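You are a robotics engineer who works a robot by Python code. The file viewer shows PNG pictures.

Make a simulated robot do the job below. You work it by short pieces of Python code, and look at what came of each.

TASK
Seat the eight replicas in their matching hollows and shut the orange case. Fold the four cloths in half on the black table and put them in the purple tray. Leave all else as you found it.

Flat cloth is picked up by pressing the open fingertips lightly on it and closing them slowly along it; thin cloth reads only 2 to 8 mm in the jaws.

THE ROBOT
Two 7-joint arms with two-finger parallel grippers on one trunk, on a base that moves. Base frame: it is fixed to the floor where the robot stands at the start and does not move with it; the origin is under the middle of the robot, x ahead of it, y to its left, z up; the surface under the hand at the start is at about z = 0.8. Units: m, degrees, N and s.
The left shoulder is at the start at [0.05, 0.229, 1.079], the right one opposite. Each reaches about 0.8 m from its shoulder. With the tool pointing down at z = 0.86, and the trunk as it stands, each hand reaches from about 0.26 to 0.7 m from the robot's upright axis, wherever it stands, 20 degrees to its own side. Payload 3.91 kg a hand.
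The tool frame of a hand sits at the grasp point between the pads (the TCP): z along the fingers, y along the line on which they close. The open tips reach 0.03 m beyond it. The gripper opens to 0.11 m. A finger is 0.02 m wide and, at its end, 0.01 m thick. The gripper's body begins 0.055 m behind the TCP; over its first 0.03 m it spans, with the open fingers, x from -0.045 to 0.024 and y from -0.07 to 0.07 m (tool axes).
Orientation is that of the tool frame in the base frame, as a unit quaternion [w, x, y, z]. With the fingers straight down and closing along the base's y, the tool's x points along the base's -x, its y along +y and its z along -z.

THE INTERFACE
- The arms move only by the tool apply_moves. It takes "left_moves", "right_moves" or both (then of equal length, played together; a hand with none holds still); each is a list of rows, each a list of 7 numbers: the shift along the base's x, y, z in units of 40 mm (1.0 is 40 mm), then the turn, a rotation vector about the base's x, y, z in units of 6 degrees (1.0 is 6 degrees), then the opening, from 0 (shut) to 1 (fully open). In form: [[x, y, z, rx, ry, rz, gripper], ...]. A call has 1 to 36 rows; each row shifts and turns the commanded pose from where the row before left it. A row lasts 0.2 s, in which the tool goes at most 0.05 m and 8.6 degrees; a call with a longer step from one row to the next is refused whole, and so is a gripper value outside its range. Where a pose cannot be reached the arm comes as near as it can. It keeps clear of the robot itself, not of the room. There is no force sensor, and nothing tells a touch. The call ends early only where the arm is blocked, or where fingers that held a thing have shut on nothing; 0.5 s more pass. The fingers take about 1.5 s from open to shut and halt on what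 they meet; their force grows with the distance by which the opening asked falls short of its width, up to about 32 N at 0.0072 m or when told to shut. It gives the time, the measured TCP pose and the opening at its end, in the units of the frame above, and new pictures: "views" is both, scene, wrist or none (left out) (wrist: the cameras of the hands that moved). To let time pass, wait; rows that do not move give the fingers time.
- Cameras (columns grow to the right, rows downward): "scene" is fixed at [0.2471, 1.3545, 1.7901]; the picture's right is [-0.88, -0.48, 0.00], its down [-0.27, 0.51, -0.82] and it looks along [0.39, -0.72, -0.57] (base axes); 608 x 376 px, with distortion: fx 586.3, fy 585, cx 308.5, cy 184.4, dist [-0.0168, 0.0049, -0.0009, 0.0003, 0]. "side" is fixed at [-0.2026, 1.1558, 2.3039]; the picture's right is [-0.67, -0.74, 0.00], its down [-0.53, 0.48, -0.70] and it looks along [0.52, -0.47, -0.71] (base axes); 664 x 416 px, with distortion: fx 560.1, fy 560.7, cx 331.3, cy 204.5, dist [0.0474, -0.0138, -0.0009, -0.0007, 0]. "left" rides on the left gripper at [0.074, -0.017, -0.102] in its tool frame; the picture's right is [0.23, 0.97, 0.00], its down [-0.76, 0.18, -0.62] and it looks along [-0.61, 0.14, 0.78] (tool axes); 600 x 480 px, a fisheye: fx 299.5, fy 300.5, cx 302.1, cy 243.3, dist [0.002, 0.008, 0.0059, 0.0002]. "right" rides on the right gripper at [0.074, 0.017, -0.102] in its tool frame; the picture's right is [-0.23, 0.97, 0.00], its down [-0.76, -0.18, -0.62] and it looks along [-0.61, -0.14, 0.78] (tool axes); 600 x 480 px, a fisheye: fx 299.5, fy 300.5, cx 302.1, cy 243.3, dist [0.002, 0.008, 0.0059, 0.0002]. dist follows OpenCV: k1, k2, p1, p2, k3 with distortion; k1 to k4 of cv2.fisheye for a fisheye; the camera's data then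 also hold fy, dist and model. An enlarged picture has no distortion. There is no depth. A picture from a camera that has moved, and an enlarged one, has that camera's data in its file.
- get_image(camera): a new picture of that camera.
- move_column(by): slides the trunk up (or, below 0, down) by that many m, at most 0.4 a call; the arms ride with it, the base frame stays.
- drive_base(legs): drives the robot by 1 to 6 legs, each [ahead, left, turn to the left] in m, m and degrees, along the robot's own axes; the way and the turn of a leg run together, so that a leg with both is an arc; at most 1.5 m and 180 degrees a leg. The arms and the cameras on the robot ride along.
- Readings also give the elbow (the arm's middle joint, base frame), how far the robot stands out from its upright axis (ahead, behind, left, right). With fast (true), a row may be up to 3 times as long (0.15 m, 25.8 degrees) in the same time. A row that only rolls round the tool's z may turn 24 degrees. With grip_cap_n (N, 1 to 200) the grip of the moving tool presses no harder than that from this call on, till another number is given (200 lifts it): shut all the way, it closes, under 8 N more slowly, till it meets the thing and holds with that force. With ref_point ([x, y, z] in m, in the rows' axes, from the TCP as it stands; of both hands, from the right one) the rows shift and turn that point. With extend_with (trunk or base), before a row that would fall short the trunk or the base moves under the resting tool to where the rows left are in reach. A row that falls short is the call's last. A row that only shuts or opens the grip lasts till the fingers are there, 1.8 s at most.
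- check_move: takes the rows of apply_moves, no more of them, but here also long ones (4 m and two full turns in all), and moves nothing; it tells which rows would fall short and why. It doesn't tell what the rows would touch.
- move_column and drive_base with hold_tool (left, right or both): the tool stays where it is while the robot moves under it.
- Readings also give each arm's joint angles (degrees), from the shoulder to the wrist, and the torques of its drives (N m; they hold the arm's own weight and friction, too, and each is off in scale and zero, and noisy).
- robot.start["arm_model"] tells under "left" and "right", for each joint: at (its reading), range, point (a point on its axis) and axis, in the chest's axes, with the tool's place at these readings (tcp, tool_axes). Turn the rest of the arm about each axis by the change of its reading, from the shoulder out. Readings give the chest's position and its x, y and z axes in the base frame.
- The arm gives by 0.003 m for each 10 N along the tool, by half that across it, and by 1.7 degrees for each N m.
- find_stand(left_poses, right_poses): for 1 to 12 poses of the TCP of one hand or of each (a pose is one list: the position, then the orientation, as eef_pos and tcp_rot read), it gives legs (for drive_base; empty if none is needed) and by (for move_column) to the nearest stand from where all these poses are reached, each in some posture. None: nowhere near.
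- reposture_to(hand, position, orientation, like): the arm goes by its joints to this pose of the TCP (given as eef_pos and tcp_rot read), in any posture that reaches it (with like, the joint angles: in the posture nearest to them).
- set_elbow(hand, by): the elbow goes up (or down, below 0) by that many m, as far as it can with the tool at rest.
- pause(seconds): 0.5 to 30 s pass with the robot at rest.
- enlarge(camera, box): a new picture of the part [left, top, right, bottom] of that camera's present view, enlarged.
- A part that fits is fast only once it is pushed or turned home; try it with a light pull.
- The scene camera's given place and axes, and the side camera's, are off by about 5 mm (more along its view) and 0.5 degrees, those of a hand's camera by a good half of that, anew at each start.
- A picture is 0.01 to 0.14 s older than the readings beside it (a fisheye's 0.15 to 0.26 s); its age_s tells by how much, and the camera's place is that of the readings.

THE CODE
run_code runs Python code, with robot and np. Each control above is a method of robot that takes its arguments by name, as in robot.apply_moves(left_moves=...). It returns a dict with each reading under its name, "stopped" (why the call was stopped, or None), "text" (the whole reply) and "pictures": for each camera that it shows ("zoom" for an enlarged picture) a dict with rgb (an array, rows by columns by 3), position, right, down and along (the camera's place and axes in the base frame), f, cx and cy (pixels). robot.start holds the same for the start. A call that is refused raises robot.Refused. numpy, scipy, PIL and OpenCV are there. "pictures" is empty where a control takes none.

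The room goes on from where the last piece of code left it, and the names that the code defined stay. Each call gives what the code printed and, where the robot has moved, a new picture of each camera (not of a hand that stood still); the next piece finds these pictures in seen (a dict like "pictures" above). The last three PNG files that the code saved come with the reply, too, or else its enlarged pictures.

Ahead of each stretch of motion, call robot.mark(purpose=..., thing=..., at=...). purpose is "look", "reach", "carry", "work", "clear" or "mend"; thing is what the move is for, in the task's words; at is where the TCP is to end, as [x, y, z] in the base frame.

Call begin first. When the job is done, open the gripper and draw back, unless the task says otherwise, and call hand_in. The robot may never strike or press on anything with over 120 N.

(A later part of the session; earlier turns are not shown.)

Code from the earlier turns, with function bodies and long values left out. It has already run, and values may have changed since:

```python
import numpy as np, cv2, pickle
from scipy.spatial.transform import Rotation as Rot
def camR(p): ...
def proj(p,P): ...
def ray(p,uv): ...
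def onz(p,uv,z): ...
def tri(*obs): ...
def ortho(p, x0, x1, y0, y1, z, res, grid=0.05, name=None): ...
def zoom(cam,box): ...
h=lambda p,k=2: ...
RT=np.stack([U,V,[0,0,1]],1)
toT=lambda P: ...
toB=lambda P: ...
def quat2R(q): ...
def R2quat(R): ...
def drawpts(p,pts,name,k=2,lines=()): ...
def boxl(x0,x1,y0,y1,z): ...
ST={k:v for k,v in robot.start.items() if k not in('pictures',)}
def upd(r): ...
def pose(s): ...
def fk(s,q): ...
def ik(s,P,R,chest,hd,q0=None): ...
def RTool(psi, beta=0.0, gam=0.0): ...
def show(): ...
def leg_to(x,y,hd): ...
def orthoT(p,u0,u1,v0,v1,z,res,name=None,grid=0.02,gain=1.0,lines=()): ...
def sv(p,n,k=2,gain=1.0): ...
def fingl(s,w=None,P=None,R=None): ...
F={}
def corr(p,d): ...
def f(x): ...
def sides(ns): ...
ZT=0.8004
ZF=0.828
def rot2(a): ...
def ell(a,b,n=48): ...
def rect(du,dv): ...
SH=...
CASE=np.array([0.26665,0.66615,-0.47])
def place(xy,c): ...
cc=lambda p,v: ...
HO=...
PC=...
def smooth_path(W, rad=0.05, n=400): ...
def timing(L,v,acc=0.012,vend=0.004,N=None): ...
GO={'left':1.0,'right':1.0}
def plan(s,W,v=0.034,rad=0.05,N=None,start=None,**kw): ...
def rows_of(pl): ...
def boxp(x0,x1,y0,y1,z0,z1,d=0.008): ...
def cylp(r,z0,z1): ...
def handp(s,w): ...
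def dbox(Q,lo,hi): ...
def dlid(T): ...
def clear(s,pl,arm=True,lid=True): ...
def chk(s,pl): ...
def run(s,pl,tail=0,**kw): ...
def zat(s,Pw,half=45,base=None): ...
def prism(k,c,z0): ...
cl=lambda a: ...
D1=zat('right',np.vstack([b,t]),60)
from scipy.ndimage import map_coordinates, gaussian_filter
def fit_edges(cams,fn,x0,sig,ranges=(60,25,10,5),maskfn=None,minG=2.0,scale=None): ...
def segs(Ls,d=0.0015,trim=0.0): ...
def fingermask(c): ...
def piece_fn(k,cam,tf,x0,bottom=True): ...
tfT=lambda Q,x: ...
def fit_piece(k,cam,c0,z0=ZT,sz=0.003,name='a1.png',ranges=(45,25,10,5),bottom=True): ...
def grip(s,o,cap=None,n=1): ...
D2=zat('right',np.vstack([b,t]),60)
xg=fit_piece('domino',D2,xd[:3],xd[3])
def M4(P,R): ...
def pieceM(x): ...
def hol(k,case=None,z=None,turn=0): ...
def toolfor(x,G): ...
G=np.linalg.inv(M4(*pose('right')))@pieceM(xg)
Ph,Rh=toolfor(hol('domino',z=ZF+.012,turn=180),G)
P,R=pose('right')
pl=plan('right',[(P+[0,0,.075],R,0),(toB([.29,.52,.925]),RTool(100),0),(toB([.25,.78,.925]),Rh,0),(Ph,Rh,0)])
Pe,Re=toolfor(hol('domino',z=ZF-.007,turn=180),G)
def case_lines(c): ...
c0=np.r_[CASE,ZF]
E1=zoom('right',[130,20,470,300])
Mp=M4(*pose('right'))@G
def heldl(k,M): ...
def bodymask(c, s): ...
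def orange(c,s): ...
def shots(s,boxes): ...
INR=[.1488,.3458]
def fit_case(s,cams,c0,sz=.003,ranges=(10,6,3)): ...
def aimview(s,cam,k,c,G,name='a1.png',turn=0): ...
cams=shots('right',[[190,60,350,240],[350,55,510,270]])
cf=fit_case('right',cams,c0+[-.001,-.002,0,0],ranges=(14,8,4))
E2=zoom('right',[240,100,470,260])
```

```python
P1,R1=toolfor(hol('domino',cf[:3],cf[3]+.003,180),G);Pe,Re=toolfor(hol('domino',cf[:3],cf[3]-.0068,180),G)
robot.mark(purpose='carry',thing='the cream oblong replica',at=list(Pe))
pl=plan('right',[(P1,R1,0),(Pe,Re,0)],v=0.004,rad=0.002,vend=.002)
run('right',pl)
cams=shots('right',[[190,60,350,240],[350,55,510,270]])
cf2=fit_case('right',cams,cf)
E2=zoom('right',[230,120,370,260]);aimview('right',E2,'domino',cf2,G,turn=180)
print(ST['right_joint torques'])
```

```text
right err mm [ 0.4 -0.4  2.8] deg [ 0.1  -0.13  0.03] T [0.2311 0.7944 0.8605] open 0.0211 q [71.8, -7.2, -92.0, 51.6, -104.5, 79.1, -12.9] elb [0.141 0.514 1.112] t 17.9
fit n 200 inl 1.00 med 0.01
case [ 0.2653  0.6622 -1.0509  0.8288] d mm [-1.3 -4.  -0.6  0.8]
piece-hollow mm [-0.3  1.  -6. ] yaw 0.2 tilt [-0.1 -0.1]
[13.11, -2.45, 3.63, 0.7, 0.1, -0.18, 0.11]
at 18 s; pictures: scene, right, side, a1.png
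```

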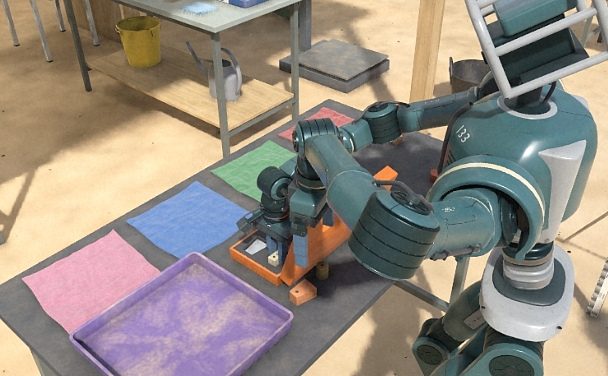

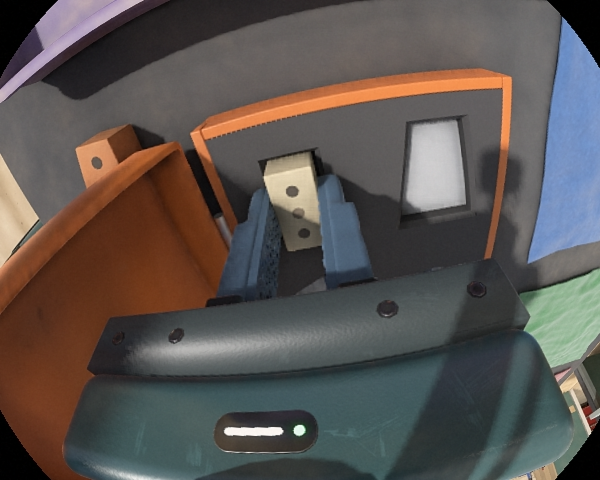

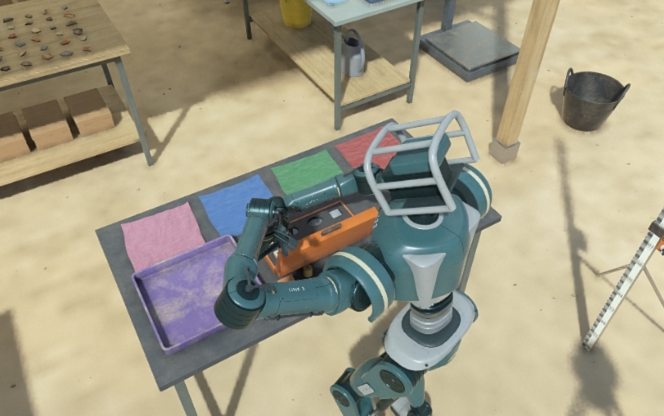

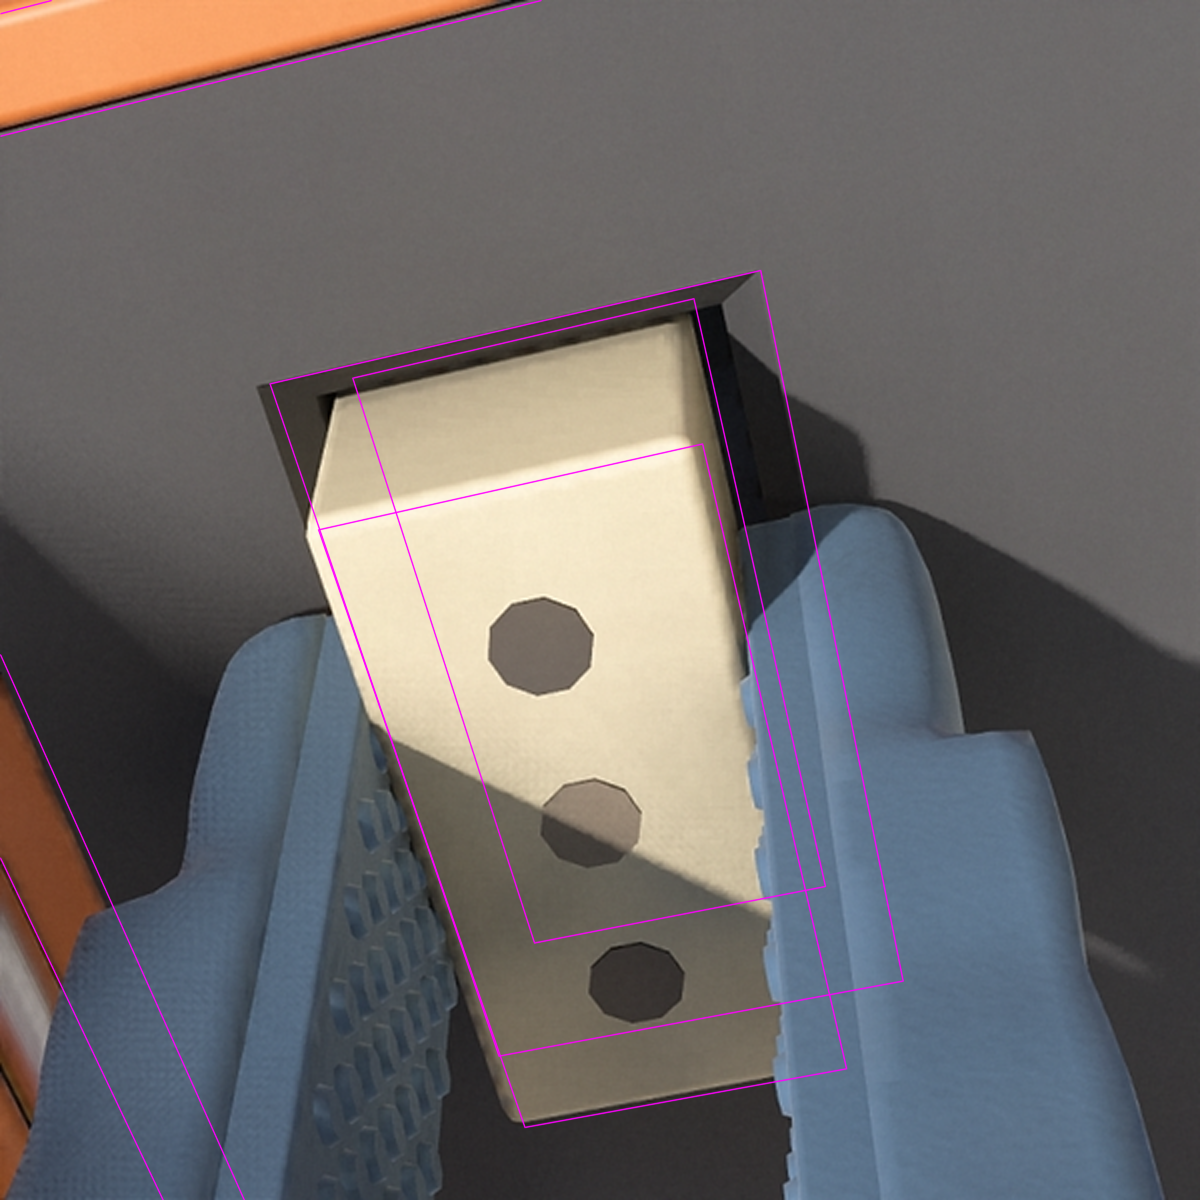

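```python
robot.mark(purpose='clear',thing='the cream oblong replica',at=list(pose('right')[0]))
grip('right',0.31)
P,R=pose('right');print(toT(P),ST['right_joint torques'])
cams=shots('right',[[190,60,350,240],[350,55,510,270]])
cf3=fit_case('right',cams,cf2)
E2=zoom('right',[230,120,370,260])
xs=fit_piece('domino',E2,hol('domino',cf3[:3])[:3],cf3[3]-.007,bottom=False,ranges=(15,10,5))
print((xs-hol('domino',cf3[:3],cf3[3]))*[1000,1000,1,1000])
```

```text
open 0.0333 None
[0.2292 0.795  0.8607] [14.23, -0.82, 4.05, 0.03, -0.74, -0.46, -0.05]
fit n 196 inl 1.00 med 0.00
case [ 0.2656  0.6622 -0.9722  0.8289] d mm [-1.1 -4.  -0.5  0.9]
fit n 59 inl 0.90 med 0.08
fit n 58 inl 0.91 med 0.08
domino fit [ 0.2295  0.7951 -0.8223  0.8221]
[-1.2951  2.6277  0.15   -6.8274]
at 18 s; pictures: scene, right, side, a1.png
```

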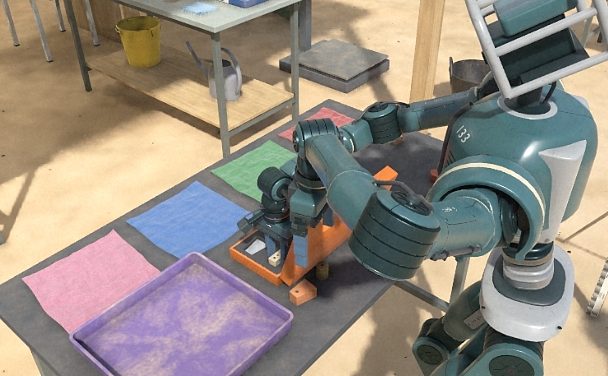

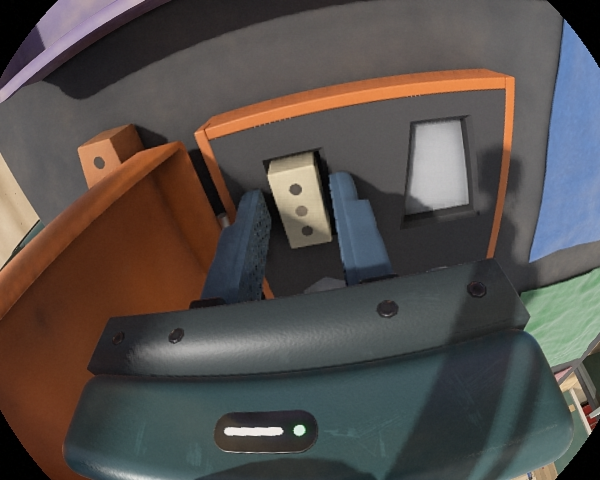

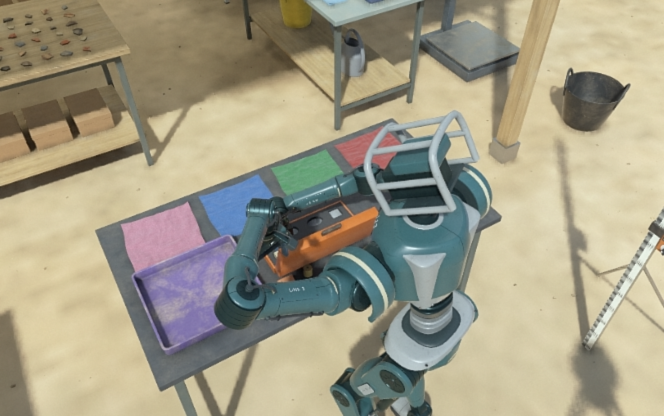

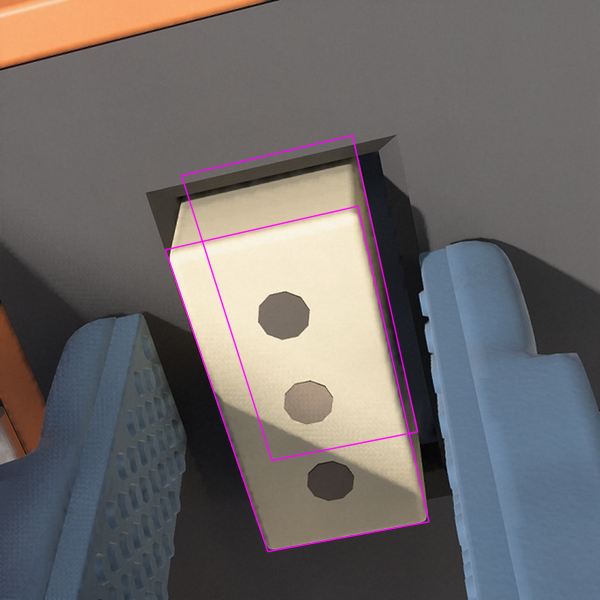

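```python
def dots(c,seeds,r=45):
    g=c['rgb'].astype(float).sum(2);out=[]
    for x,y in seeds:
        x,y=int(x),int(y);w=g[y-r:y+r,x-r:x+r];gx=cv2.Sobel(cv2.GaussianBlur(np.log(w+10),(0,0),1),cv2.CV_64F,1,0);gy=cv2.Sobel(cv2.GaussianBlur(np.log(w+10),(0,0),1),cv2.CV_64F,0,1);m=np.hypot(gx,gy);pts=[]
        for a in np.arange(0,6.28,.1):
            k=np.arange(14,38,.25);v=map_coordinates(gx,[r+k*np.sin(a),r+k*np.cos(a)],order=1)*np.cos(a)+map_coordinates(gy,[r+k*np.sin(a),r+k*np.cos(a)],order=1)*np.sin(a);j=v.argmax();pts.append([x+k[j]*np.cos(a),y+k[j]*np.sin(a)])
        e=cv2.fitEllipse(np.array(pts,np.float32));out.append(e[0])
    return np.array(out)
d1=dots(D1,[(260,275),(284,365),(305,448)]);d2=dots(D2,[(279,287),(309,392),(336,487)]);d3=dots(E2,[(284,315),(308,402),(330,481)])
for c,d,z in((D1,d1,ZT+.0208),(D2,d2,ZT+.0208),(E2,d3,cf3[3]-.007+.0208)):
    Q=toT(onz(c,d,z));print(Q[1],np.linalg.norm(Q[0]-Q[2])*1000,'cam h',c['position'][2]-z)
print(hol('domino',cf3[:3],cf3[3]))
```

```text
[0.319  0.3187 0.8212] 23.927923592738104 cam h 0.15649999999999997
[0.3194 0.3168 0.8212] 24.22733055271414 cam h 0.11929999999999996
[0.2293 0.7943 0.8427] 23.910955873084863 cam h 0.12075941073879448
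[ 0.2308  0.7925 -0.9722  0.8289]
at 18 s; pictures: none, as the robot has not moved
```

```python
OFF=np.array([-.0015,-.003])
def gpose(c,psi,beta=0,tip=.0105,z0=ZT):
    R=RTool(psi,beta);low=abs(np.sin(np.radians(beta)))*.01
    # the point 8 mm above the fingers' end lies on the piece's axis
    g=toB([c[0],c[1],z0+tip+low+.008*np.cos(np.radians(beta))]);return g-R[:,2]*.022+R[:,1]*.001,R
P,R=pose('right')
Pg,Rg=gpose(np.array(PC['green'][:2])+OFF,104.)
pl=plan('right',[(P+[0,0,.055],R,.31),(toB([.26,.70,.925]),R,.35),(toB([.25,.36,.935]),RTool(95),.45),(Pg+[0,0,.085],Rg,.45),(Pg,Rg,.42)])
clear('right',pl);chk('right',pl)
```

```text
rows 26 lid-hand 0.017 (row 0) lid-arm 0.052 lowest 0.8109 ik 0.0 q [  60.   88. -105.  134. -125.   60.  -33.]
every row is in reach
at 18 s; pictures: scene, side
```

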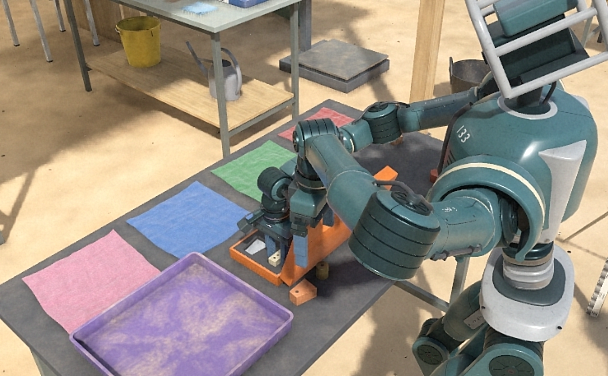

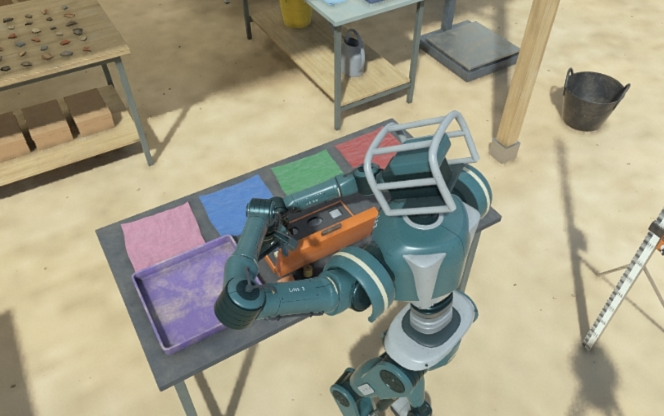

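```python
robot.mark(purpose='reach',thing='the green bar replica',at=list(Pg))
run('right',pl,tail=1)
def look_piece(s,k,c,z0=ZT,name='a1.png',sz=.003,ranges=(45,25,10,5)):
    b,t=prism(k,c,z0);D=zat(s,np.vstack([b,t]),55);D['tool']=pose(s)
    x=fit_piece(k,D,c,z0,sz=sz,name=name,ranges=ranges);P,R=pose(s);G=np.linalg.inv(M4(P,R))@pieceM(x)
    print('base in tool mm',(G[:3,3]*1000).round(1),'yaw in tool %.1f'%np.degrees(np.arctan2(G[1,0],G[1,1])));return x,G,D
x,G,D=look_piece('right','green',np.array(PC['green'])+np.r_[OFF,0])
```

```text
right err mm [ 1.4 -0.7 -2.2] deg [-0.13  0.22 -0.11] T [0.0796 0.3233 0.8387] open 0.0462 q [56.2, 88.1, -101.3, 133.6, -125.2, 60.2, -33.3] elb [-0.019  0.09   1.189] t 24.0
fit n 107 inl 0.99 med 0.23
fit n 107 inl 0.99 med 0.23
green fit [ 0.0778  0.3258 14.001   0.8008]
base in tool mm [ 3.  -1.  37.9] yaw in tool 90.1
at 24 s; pictures: scene, right, side, a1.png
```

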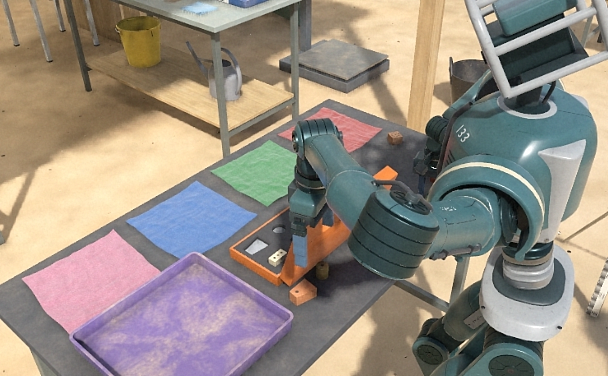

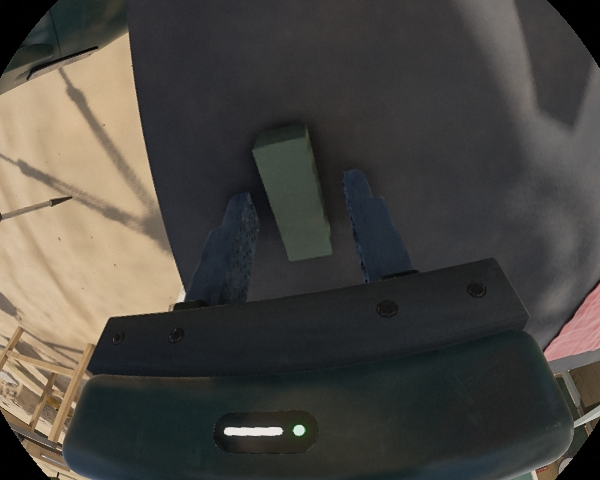

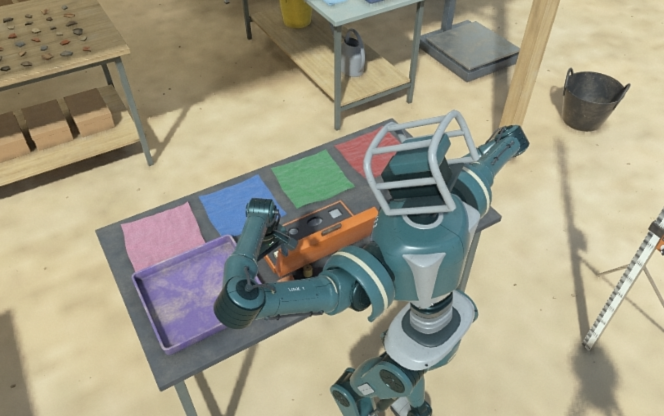

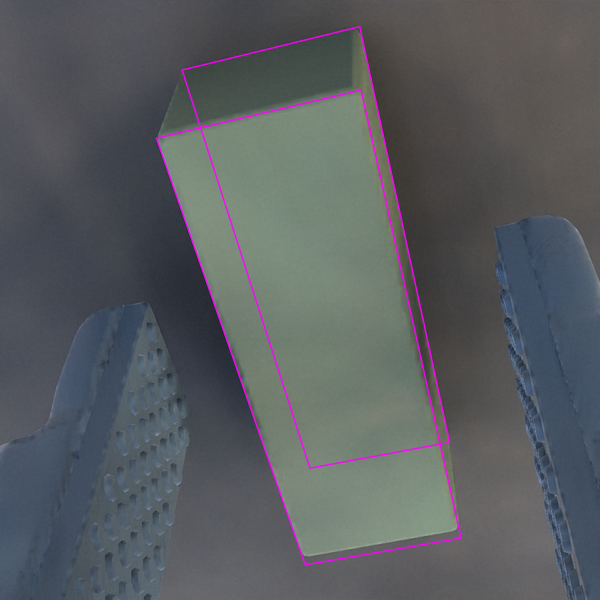

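```python
def intool(c,PR,dy=0):
    P,R=PR;q=dict(c);q['position']=(c['position']-P)@R-[0,dy,0]
    for k in('right','down','along'): q[k]=np.asarray(c[k])@R
    return q
PR2=cams[0]['tool']
for sg,f,a,b,c_ in((-1,F[0],(410,106),(143,314),(148,303)),(-1,F[0],(497,270),(187,441),(189,437)),(1,F[1],(127,141),(421,254),(497,228))):
    print(sg,tri((intool(f[1],f[2],sg*f[3]/2),a),(intool(E2,PR2,sg*.0333/2),b)),tri((intool(f[1],f[2],sg*f[3]/2),a),(intool(D,D['tool'],sg*.0462/2),c_)))
print(intool(D,D['tool'])['position'],intool(E2,PR2)['position'],intool(F[0][1],F[0][2])['position'],ST['right_joint torques'])
```

```text
-1 (array([ 0.0087, -0.0021,  0.0298]), np.float64(0.000409843439357066)) (array([ 0.0085, -0.0023,  0.0301]), np.float64(0.0003099285154807644))
-1 (array([-0.0109, -0.0023,  0.0299]), np.float64(0.0003943738679786328)) (array([-0.0144, -0.0044,  0.0326]), np.float64(0.0010756261284134395))
1 (array([ 0.0082, -0.0002,  0.0312]), np.float64(0.00039001323075815784)) (array([ 0.008 , -0.0002,  0.0313]), np.float64(0.00028691355087426056))
[ 0.0736  0.0175 -0.1028] [ 0.0739  0.0177 -0.1028] [ 0.073   0.0174 -0.1027] [3.18, 5.27, 3.63, 2.35, -0.05, -0.04, -0.05]
at 24 s; pictures: none, as the robot has not moved
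```

```python
CMD={'left':pose('left'),'right':pose('right')}
_plan=plan
def plan(s,W,start=None,**kw): return _plan(s,W,start=CMD[s] if start is None else start,**kw)
_run=run
def run(s,pl,tail=0,**kw):
    r=_run(s,pl,tail,**kw);CMD[s]=pose(s) if r['stopped'] else (pl[0][-1,:3].copy(),pl[1][-1].copy());return r
def fingermask(c):
    H,W=c['rgb'].shape[:2];m=np.zeros((H,W),np.uint8)
    s=min(('left','right'),key=lambda s:np.linalg.norm(pose(s)[0]-c['position']));P,R=c.get('tool',pose(s));w=c.get('w',ST[s+'_opening'])/2
    oy=FO[s][1];ox=FO[s][0]
    for sg in(-1,1):
        for (xx,th,z0,z1) in((.0108,.011,0.0,.0315),(.013,.017,-.06,.008)):
            Q=np.array([[ox+a*xx,oy+sg*(w-.0008+b*th),z] for a in(-1,1) for b in(0,1) for z in np.linspace(z0,z1,5)])@R.T+P
            cv2.fillConvexPoly(m,cv2.convexHull(np.round(proj(c,Q)).astype(np.int32)),1)
    return cv2.dilate(m,np.ones((7,7)))>0
FO={'right':(-.0013,-.0012),'left':(-.001,.0005)}
def gpose(c,psi,beta=0,tip=.012,z0=ZT,s='right'):
    R=RTool(psi,beta);low=abs(np.sin(np.radians(beta)))*.01
    g=toB([c[0],c[1],z0+tip+low+.006*np.cos(np.radians(beta))]);return g-R@[FO[s][0],FO[s][1],.025],R
Pg,Rg=gpose(x,x[2]+90,tip=.0115,z0=x[3])
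robot.mark(purpose='reach',thing='the green bar replica',at=list(Pg))
run('right',plan('right',[(Pg,Rg,.3)],N=2));grip('right',0.0)
xg,G,D=look_piece('right','green',x[:3],x[3],sz=.001,ranges=(20,10,5))
```

```text
right err mm [0.3 0.1 0.2] deg [ 0.16  0.04 -0.11] T [0.079  0.3275 0.8435] open 0.0333 q [56.5, 88.1, -100.8, 134.6, -125.1, 60.9, -32.6] elb [-0.019  0.09   1.189] t 24.8
open 0.0234 None
fit n 72 inl 0.76 med 0.45
fit n 72 inl 0.76 med 0.40
green fit [ 0.0783  0.3254 13.5575  0.8007]
base in tool mm [-2.  -1.2 42.7] yaw in tool 89.7
at 26 s; pictures: scene, right, side, a1.png
```

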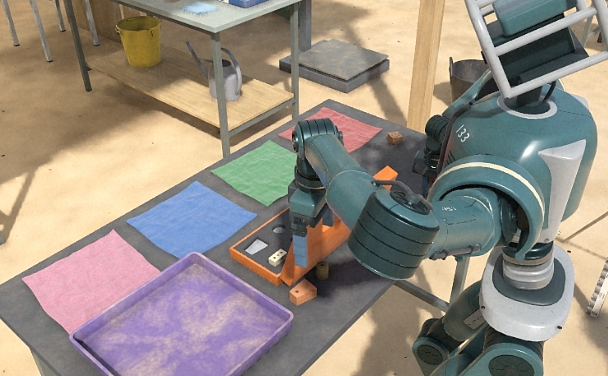

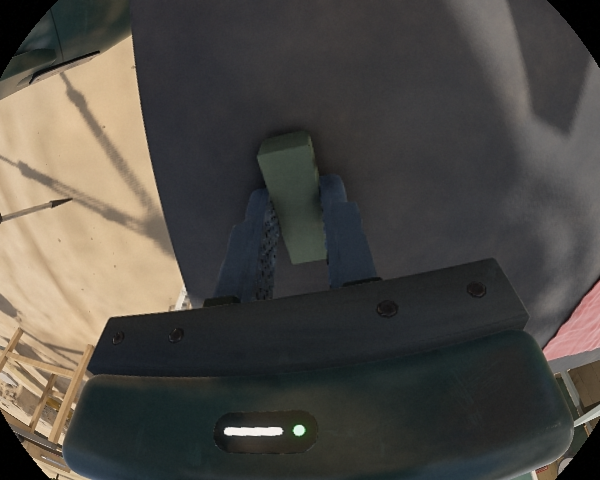

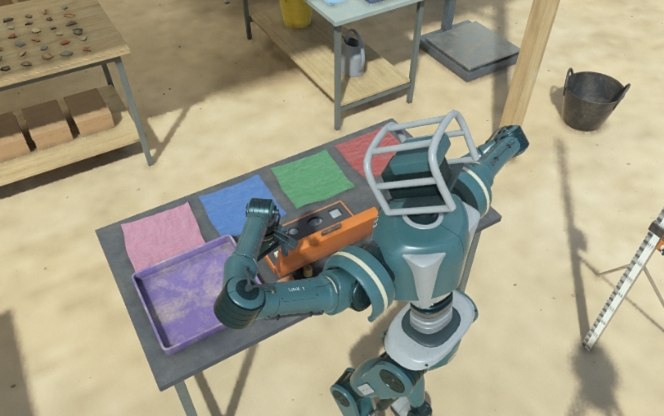

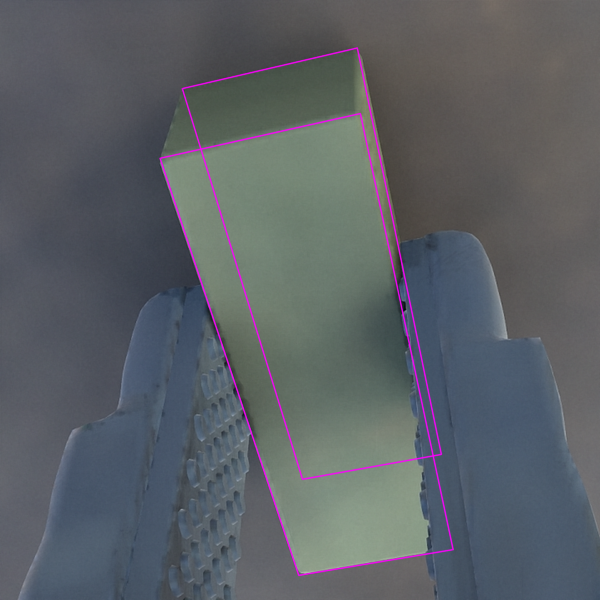

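```python
CT=np.array([0.2655,0.6625,-0.8,0.8288])   # case as the right hand sees it
def carry(s,k,vias,turn,G,hover=.012,maxd=0.012,v=.034):
    Ph,Rh=toolfor(hol(k,CT[:3],CT[3]+hover,turn),G)
    pl=plan(s,[(p,Rh if r is None else r,0) for p,r in vias]+[(Ph+[0,0,.045],Rh,0),(Ph,Rh,0)],v=v);clear(s,pl)
    t=robot.check_move(**{s+'_moves':rows_of(pl)[:36]})['text'];print(t[:400])
    return pl,'every row is in reach' in t
def measure(s,k,G,turn,c0=None,box=None,ranges=(14,8,4)):
    cams=shots(s,[[120,20,330,250],[330,20,560,260]] if box is None else box)
    c=fit_case(s,cams,CT if c0 is None else c0,ranges=ranges)
    aimview(s,zoom(s,[190,70,410,290]),k,c,G,turn=turn);return c
P,R=CMD['right']
pl,ok=carry('right','green',[(P+[0,0,.08],R),(toB([.24,.37,.93]),None)],0,G)
if ok:
    robot.mark(purpose='carry',thing='the green bar replica',at=list(pl[0][-1,:3]-[0,0,.02]))
    run('right',pl,tail=1);cf=measure('right','green',G,0)
```

```text
rows 19 lid-hand 0.035 (row 17) lid-arm 0.081 lowest 0.8133 ik 0.0 q [  71.   28.  -89.   94. -108.   83.   -7.]
every row is in reach
right err mm [0.3 0.4 0. ] deg [ 0.19 -0.29 -0.  ] T [0.2294 0.6221 0.8836] open 0.0234 q [73.0, 27.9, -91.8, 94.0, -106.1, 81.0, -6.7] elb [0.172 0.33  1.124] t 30.2
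fit n 199 inl 1.00 med 0.06
case [ 0.2661  0.6449 -0.9157  0.8246] d mm [ -0.6 -21.2  -0.4  -3.4]
piece-hollow mm [ 0.  18.1 16.2] yaw 0.1 tilt [-0.3 -0.2]
at 30 s; pictures: scene, right, side, a1.png
```

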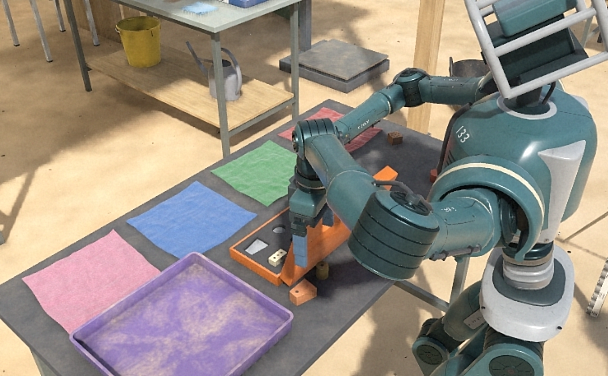

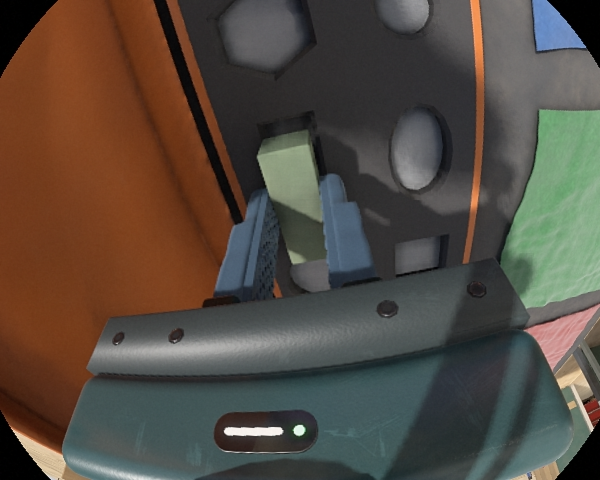

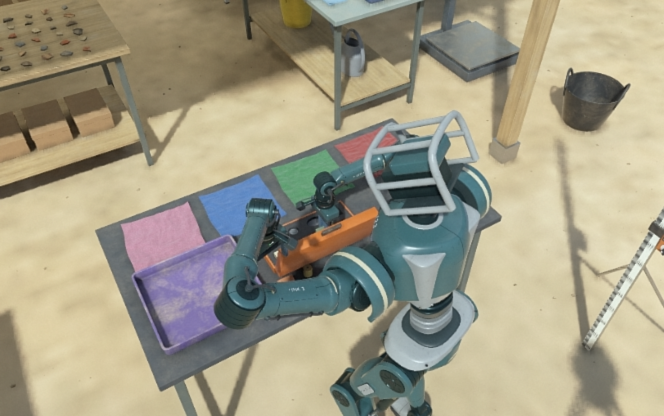

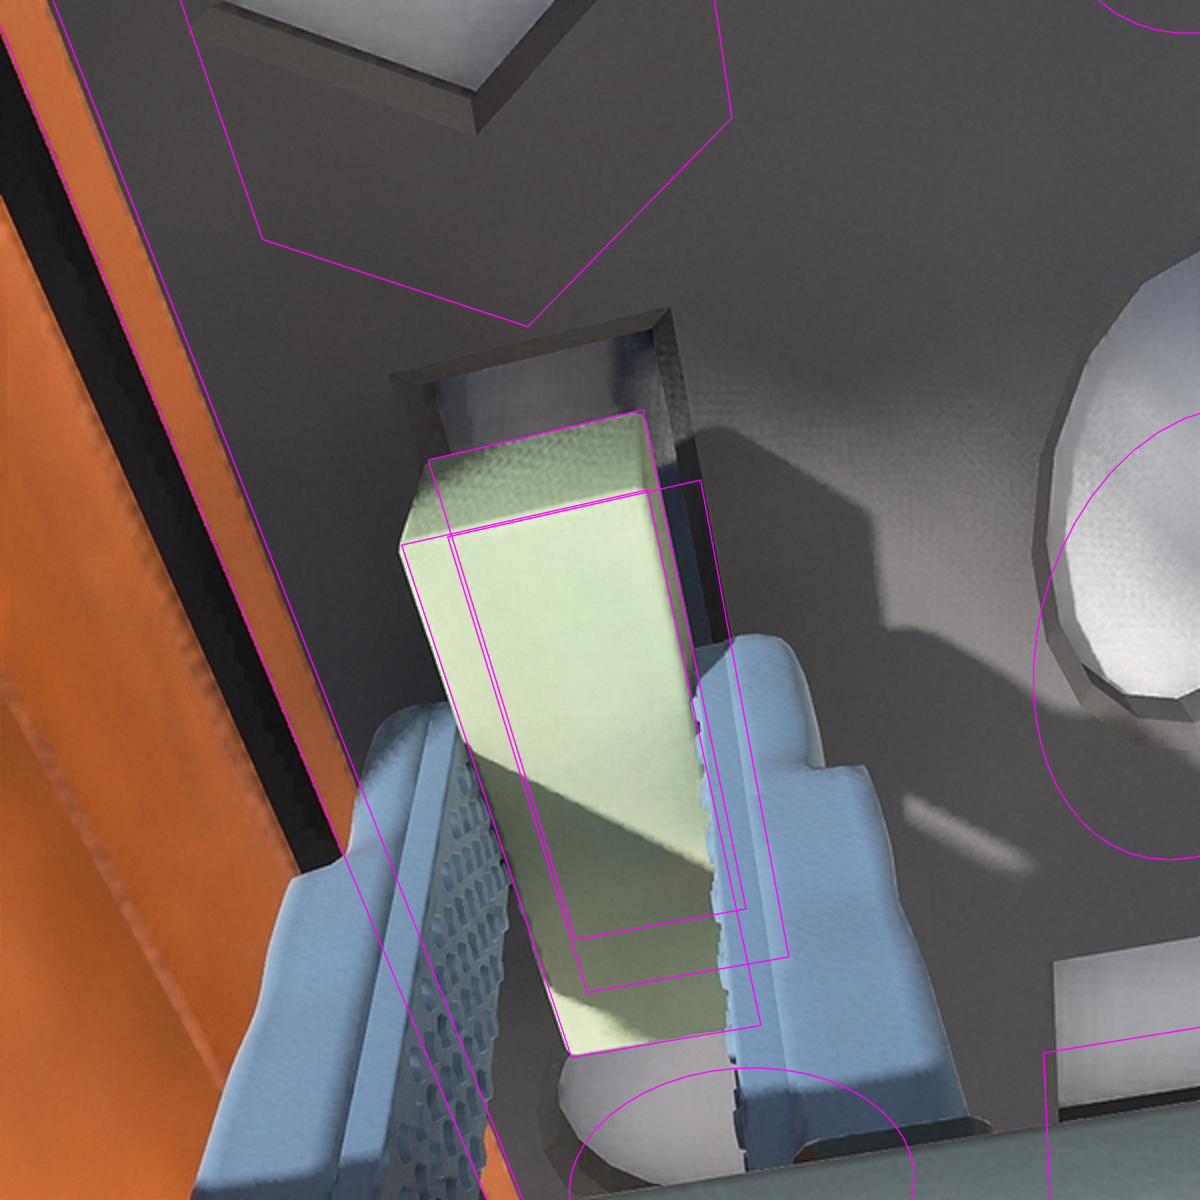

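```python
def offs(xy,d):
    e=np.roll(xy,-1,0)-xy;nr=np.c_[e[:,1],-e[:,0]];nr/=np.linalg.norm(nr,axis=1,keepdims=True);nr*=np.sign((nr*xy).sum(1))[:,None]
    m=nr+np.roll(nr,1,0);m/=(1+(nr*np.roll(nr,1,0)).sum(1))[:,None];return xy+m*d,nr
HP=[.0013,.003,.008]
FILLED={'domino'}
def case_fn(cam,c0,ks,hp=None):
    cp=toT(cam['position']);face={}
    for k in ks:
        xy,nr=offs(SH[k][0],.001);w=place(xy+HO[k],c0);face[k]=((cp[:2]-w)*(nr@rot2(c0[2]).T)).sum(1)<0
    def fn(x):
        hh=x[4:7] if len(x)>4 else HP
        q=toB(np.c_[place(rect(*INR),x),np.full(4,x[3])]);Ls=[(q[i],q[(i+1)%4],n) for i,n in enumerate((30,60,30,60))]
        for k in ks:
            w=place(offs(SH[k][0],hh[0])[0]+HO[k],x);n=len(w)
            for i in range(n):
                z=x[3]-(hh[2] if face[k][i] else hh[1]);Ls.append((toB(np.r_[w[i],z]),toB(np.r_[w[(i+1)%n],z]),1 if n>8 else 10))
        return segs(Ls,trim=.004)
    return fn
def hmask(s,k=None,G=None):
    def f(c):
        m=(fingermask(c)|bodymask(c,s)).astype(np.uint8);Qs=[]
        if k: Qs.append(np.vstack(heldl(k,M4(*c['tool'])@G)))
        for j in FILLED:
            if j!=k: Qs.append(np.vstack(prism(j,hol(j,CT[:3])[:3],CT[3]-.008)))
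        for Q in Qs:
            if c.get('model')!='fisheye' and ((Q-c['position'])@c['along']).min()<.02: continue
            t=np.zeros_like(m);cv2.fillConvexPoly(t,cv2.convexHull(np.round(np.clip(proj(c,Q),-5000,5000)).astype(np.int32)),1);m|=cv2.dilate(t,np.ones((9,9)))
        return m>0
    return f
def lg(c):
    q=dict(c);a=np.log(c['rgb'].astype(float)+12)*70;q['rgb']=a;return q
def fit_case2(s,cams,c0,k=None,G=None,free=False,ranges=(12,7,4),sz=.002):
    ks=[j for j in HO if j not in FILLED];x0=np.r_[c0,HP] if free else np.array(c0)
    x=fit_edges([lg(c) for c in cams],case_fn(cams[0],c0,ks),x0,[.003,.003,1,sz]+[.001]*3*free,ranges,hmask(s,k,G),minG=4,scale=np.array([1e-3,1e-3,1,1e-3]+[1e-3]*3*free))
    print('case',x,'d mm',((x[:4]-CT)*[1000,1000,1,1000]).round(1));return x
cams=shots('right',[[170,0,330,160],[350,0,510,160],[360,110,520,270]])
cf=fit_case2('right',cams,CT,'green',G,free=True)
cf=fit_case2('right',cams,CT,'green',G)
aimview('right',zoom('right',[190,20,460,290]),'green',cf,G)
```

```text
fit n 443 inl 0.90 med 0.45
case [ 0.2662  0.6639 -0.794   0.8255  0.0014  0.0031  0.0094] d mm [ 0.7  1.4  0.  -3.3]
fit n 447 inl 0.84 med 0.49
case [ 0.2663  0.6639 -0.7991  0.8253] d mm [ 0.8  1.4  0.  -3.5]
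piece-hollow mm [-0.3 -0.8 15.6] yaw -0.0 tilt [-0.3 -0.2]
at 30 s; pictures: a1.png
```

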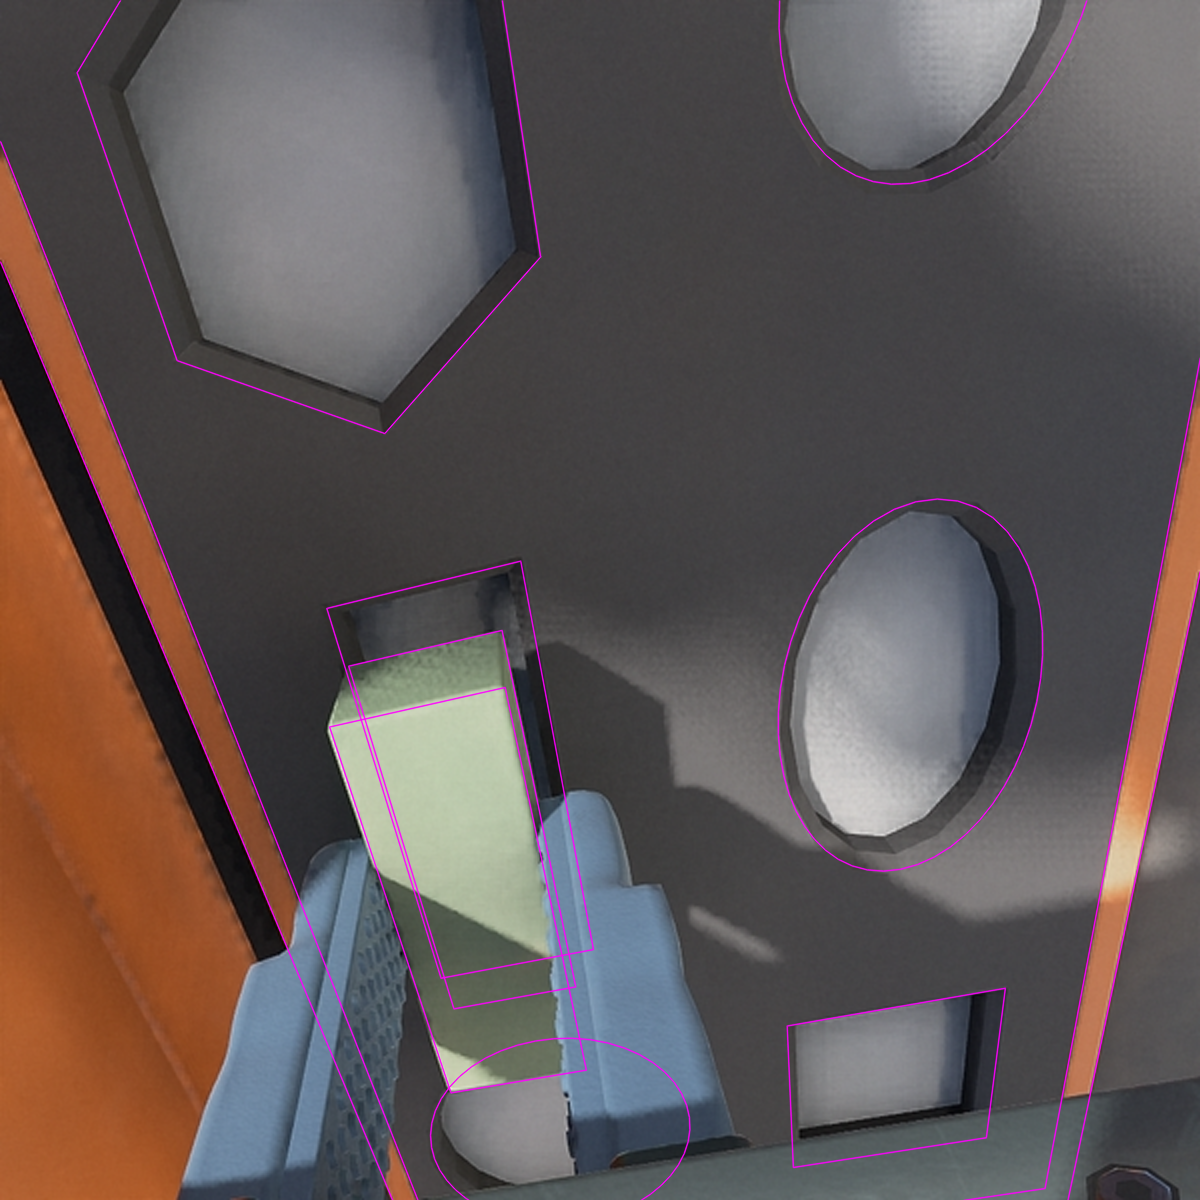

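```python
HP=[.0014,.0031,.0094]
def lower(s,k,c,G,turn,depth=.0075):
    P,R=pose(s);dP=CMD[s][0]-P;dR=CMD[s][1]@R.T
    P1,R1=toolfor(hol(k,c[:3],c[3]+.003,turn),G);Pe,Re=toolfor(hol(k,c[:3],c[3]-depth,turn),G)
    robot.mark(purpose='carry',thing='the %s replica'%NAME[k],at=list(Pe))
    run(s,plan(s,[(P1+dP*.5,R1,0),(Pe+dP*.5,Re,0)],v=0.005,rad=0.002,vend=.002),tail=1);print('torques',ST[s+'_joint torques'])
NAME=dict(domino='cream oblong',green='green bar',hex='red six-sided',brown='brown square',grey='grey round',oval='white oval',yellow='yellow round',trap='orange wedge')
def measure(s,k,G,turn,c0=None,box=None,ranges=(12,7,4),view=[200,60,420,280]):
    cams=shots(s,[[170,0,330,160],[350,0,510,160],[360,110,520,270]] if box is None else box)
    c=fit_case2(s,cams,CT if c0 is None else c0,k,G,ranges=ranges)
    aimview(s,zoom(s,view),k,c,G,turn=turn);return c
lower('right','green',cf,G,0);cf2=measure('right','green',G,0,cf)
```

```text
right err mm [ 0.3 -0.2  3.5] deg [ 0.12 -0.38  0.07] T [0.2301 0.6226 0.864 ] open 0.0234 q [71.2, 27.1, -92.8, 91.8, -107.5, 79.1, -7.5] elb [0.17  0.333 1.115] t 31.6
torques [10.71, -0.06, 4.51, 0.58, -0.24, -0.41, -0.12]
fit n 340 inl 0.91 med 0.48
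case [ 0.2659  0.6635 -0.7063  0.8287] d mm [ 0.4  1.   0.1 -0.1]
piece-hollow mm [ 0.8  0.1 -7.5] yaw -0.0 tilt [-0.4 -0.1]
at 32 s; pictures: scene, right, side, a1.png
```

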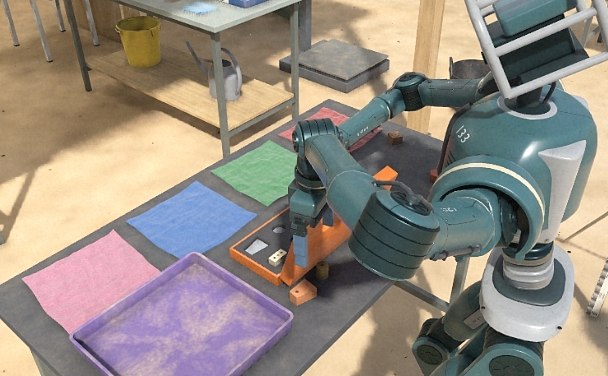

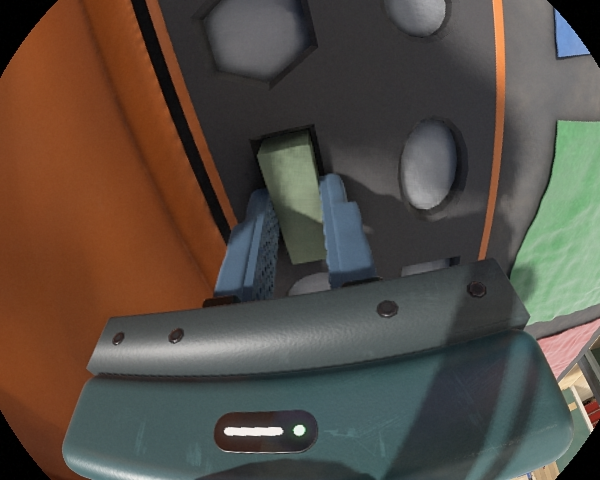

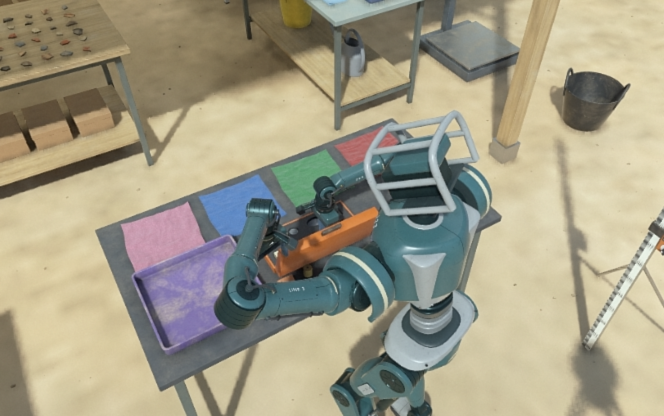

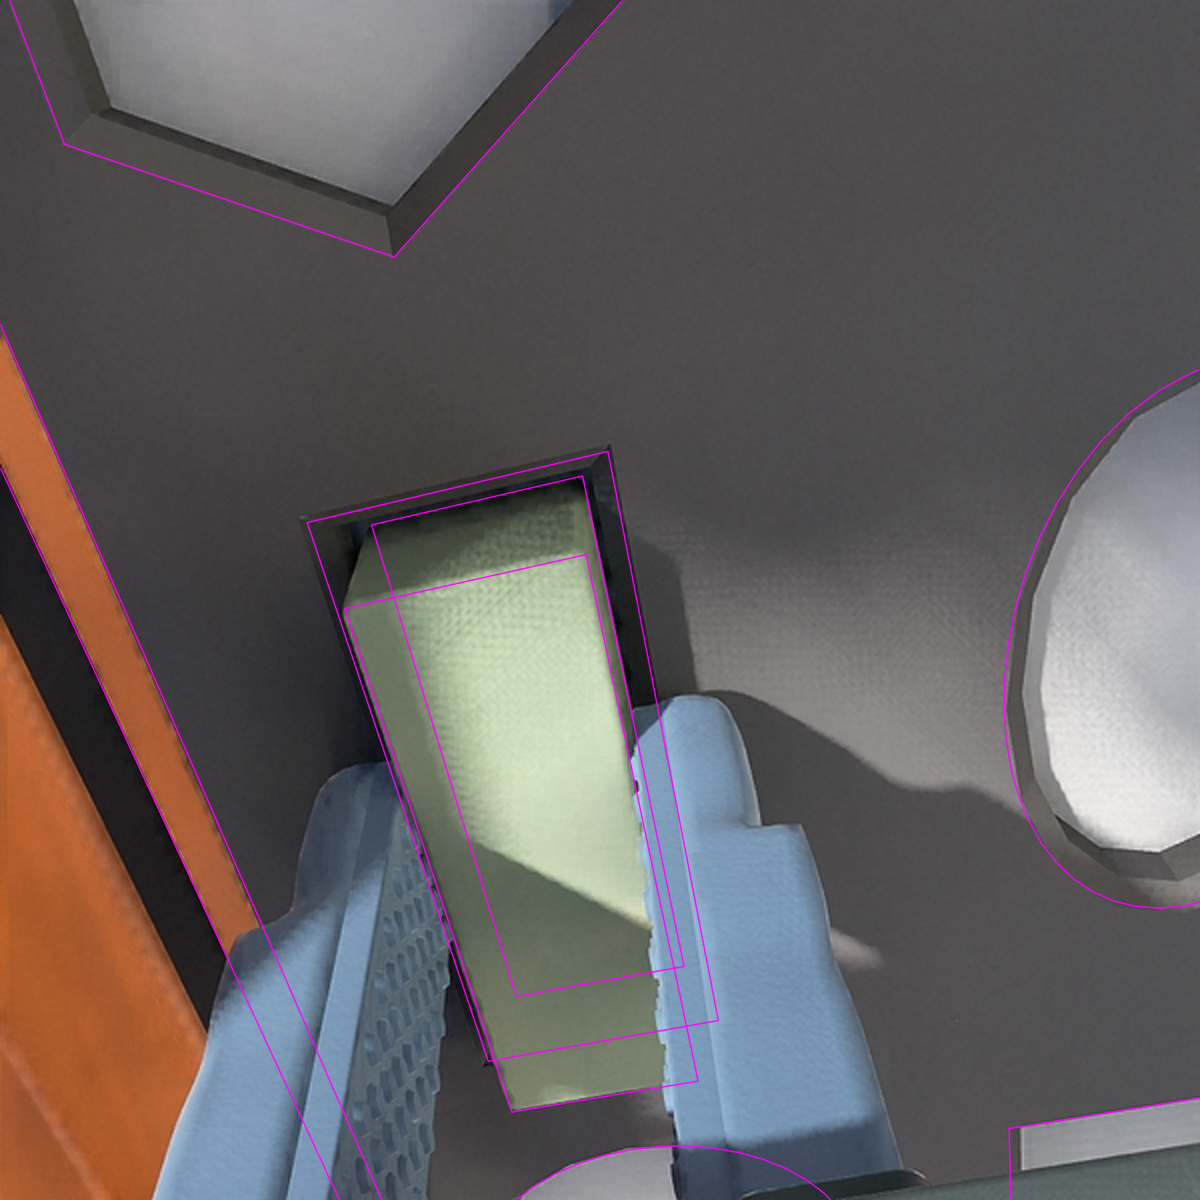

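```python
def release(s,k,extra=.011):
    P,R=pose(s);o=min(1,(ST[s+'_opening']+extra)/.11)
    robot.mark(purpose='clear',thing='the %s replica'%NAME[k],at=list(P+[0,0,.05]))
    d=max(0,P[2]-CMD[s][0][2]);upd(robot.apply_moves(**{s+'_moves':[[0,0,d/.04,0,0,0,o],[0]*6+[o]]}));CMD[s]=(CMD[s][0]+[0,0,d],CMD[s][1]);GO[s]=o;FILLED.add(k);print('open',ST[s+'_opening'],toT(pose(s)[0]))
def safe_run(s,pl,tail=1,need=.008):
    clear(s,pl);t=robot.check_move(**{s+'_moves':rows_of(pl)[:36]})['text']
    if 'every row is in reach' not in t: print(t[:900]);raise RuntimeError('not in reach')
    return run(s,pl,tail=tail)
release('right','green')
PC['hex'][2]=28.3;OFF=np.array([-.001,-.0015])
P,R=CMD['right'];c=np.array(PC['hex'])+np.r_[OFF,0]
Pg,Rg=gpose(c,90+c[2])
robot.mark(purpose='reach',thing='the red six-sided replica',at=list(Pg))
pl=plan('right',[(P+[0,0,.055],R,GO['right']),(toB([.24,.38,.935]),RTool(100),.55),(Pg+[0,0,.08],Rg,.6),(Pg,Rg,.58)])
safe_run('right',pl,tail=2)
x,G,D=look_piece('right','hex',c)
```

```text
open 0.0343 [0.23   0.6227 0.8643]
rows 20 lid-hand 0.019 (row 0) lid-arm 0.072 lowest 0.8134 ik 0.0 q [  65.  100. -106.  121. -109.   54.  -77.]
right err mm [ 0.2 -0.3  0.4] deg [ 0.15  0.05 -0.07] T [0.1169 0.2187 0.8438] open 0.0647 q [63.2, 100.0, -103.9, 120.5, -108.6, 53.4, -76.8] elb [-0.073  0.075  1.218] t 36.9
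fit n 112 inl 0.90 med 0.44
fit n 112 inl 0.90 med 0.46
hex fit [ 0.1155  0.2163 28.3069  0.7996]
base in tool mm [-1.7 -2.4 44.2] yaw in tool 90.1
at 37 s; pictures: scene, right, side, a1.png
```

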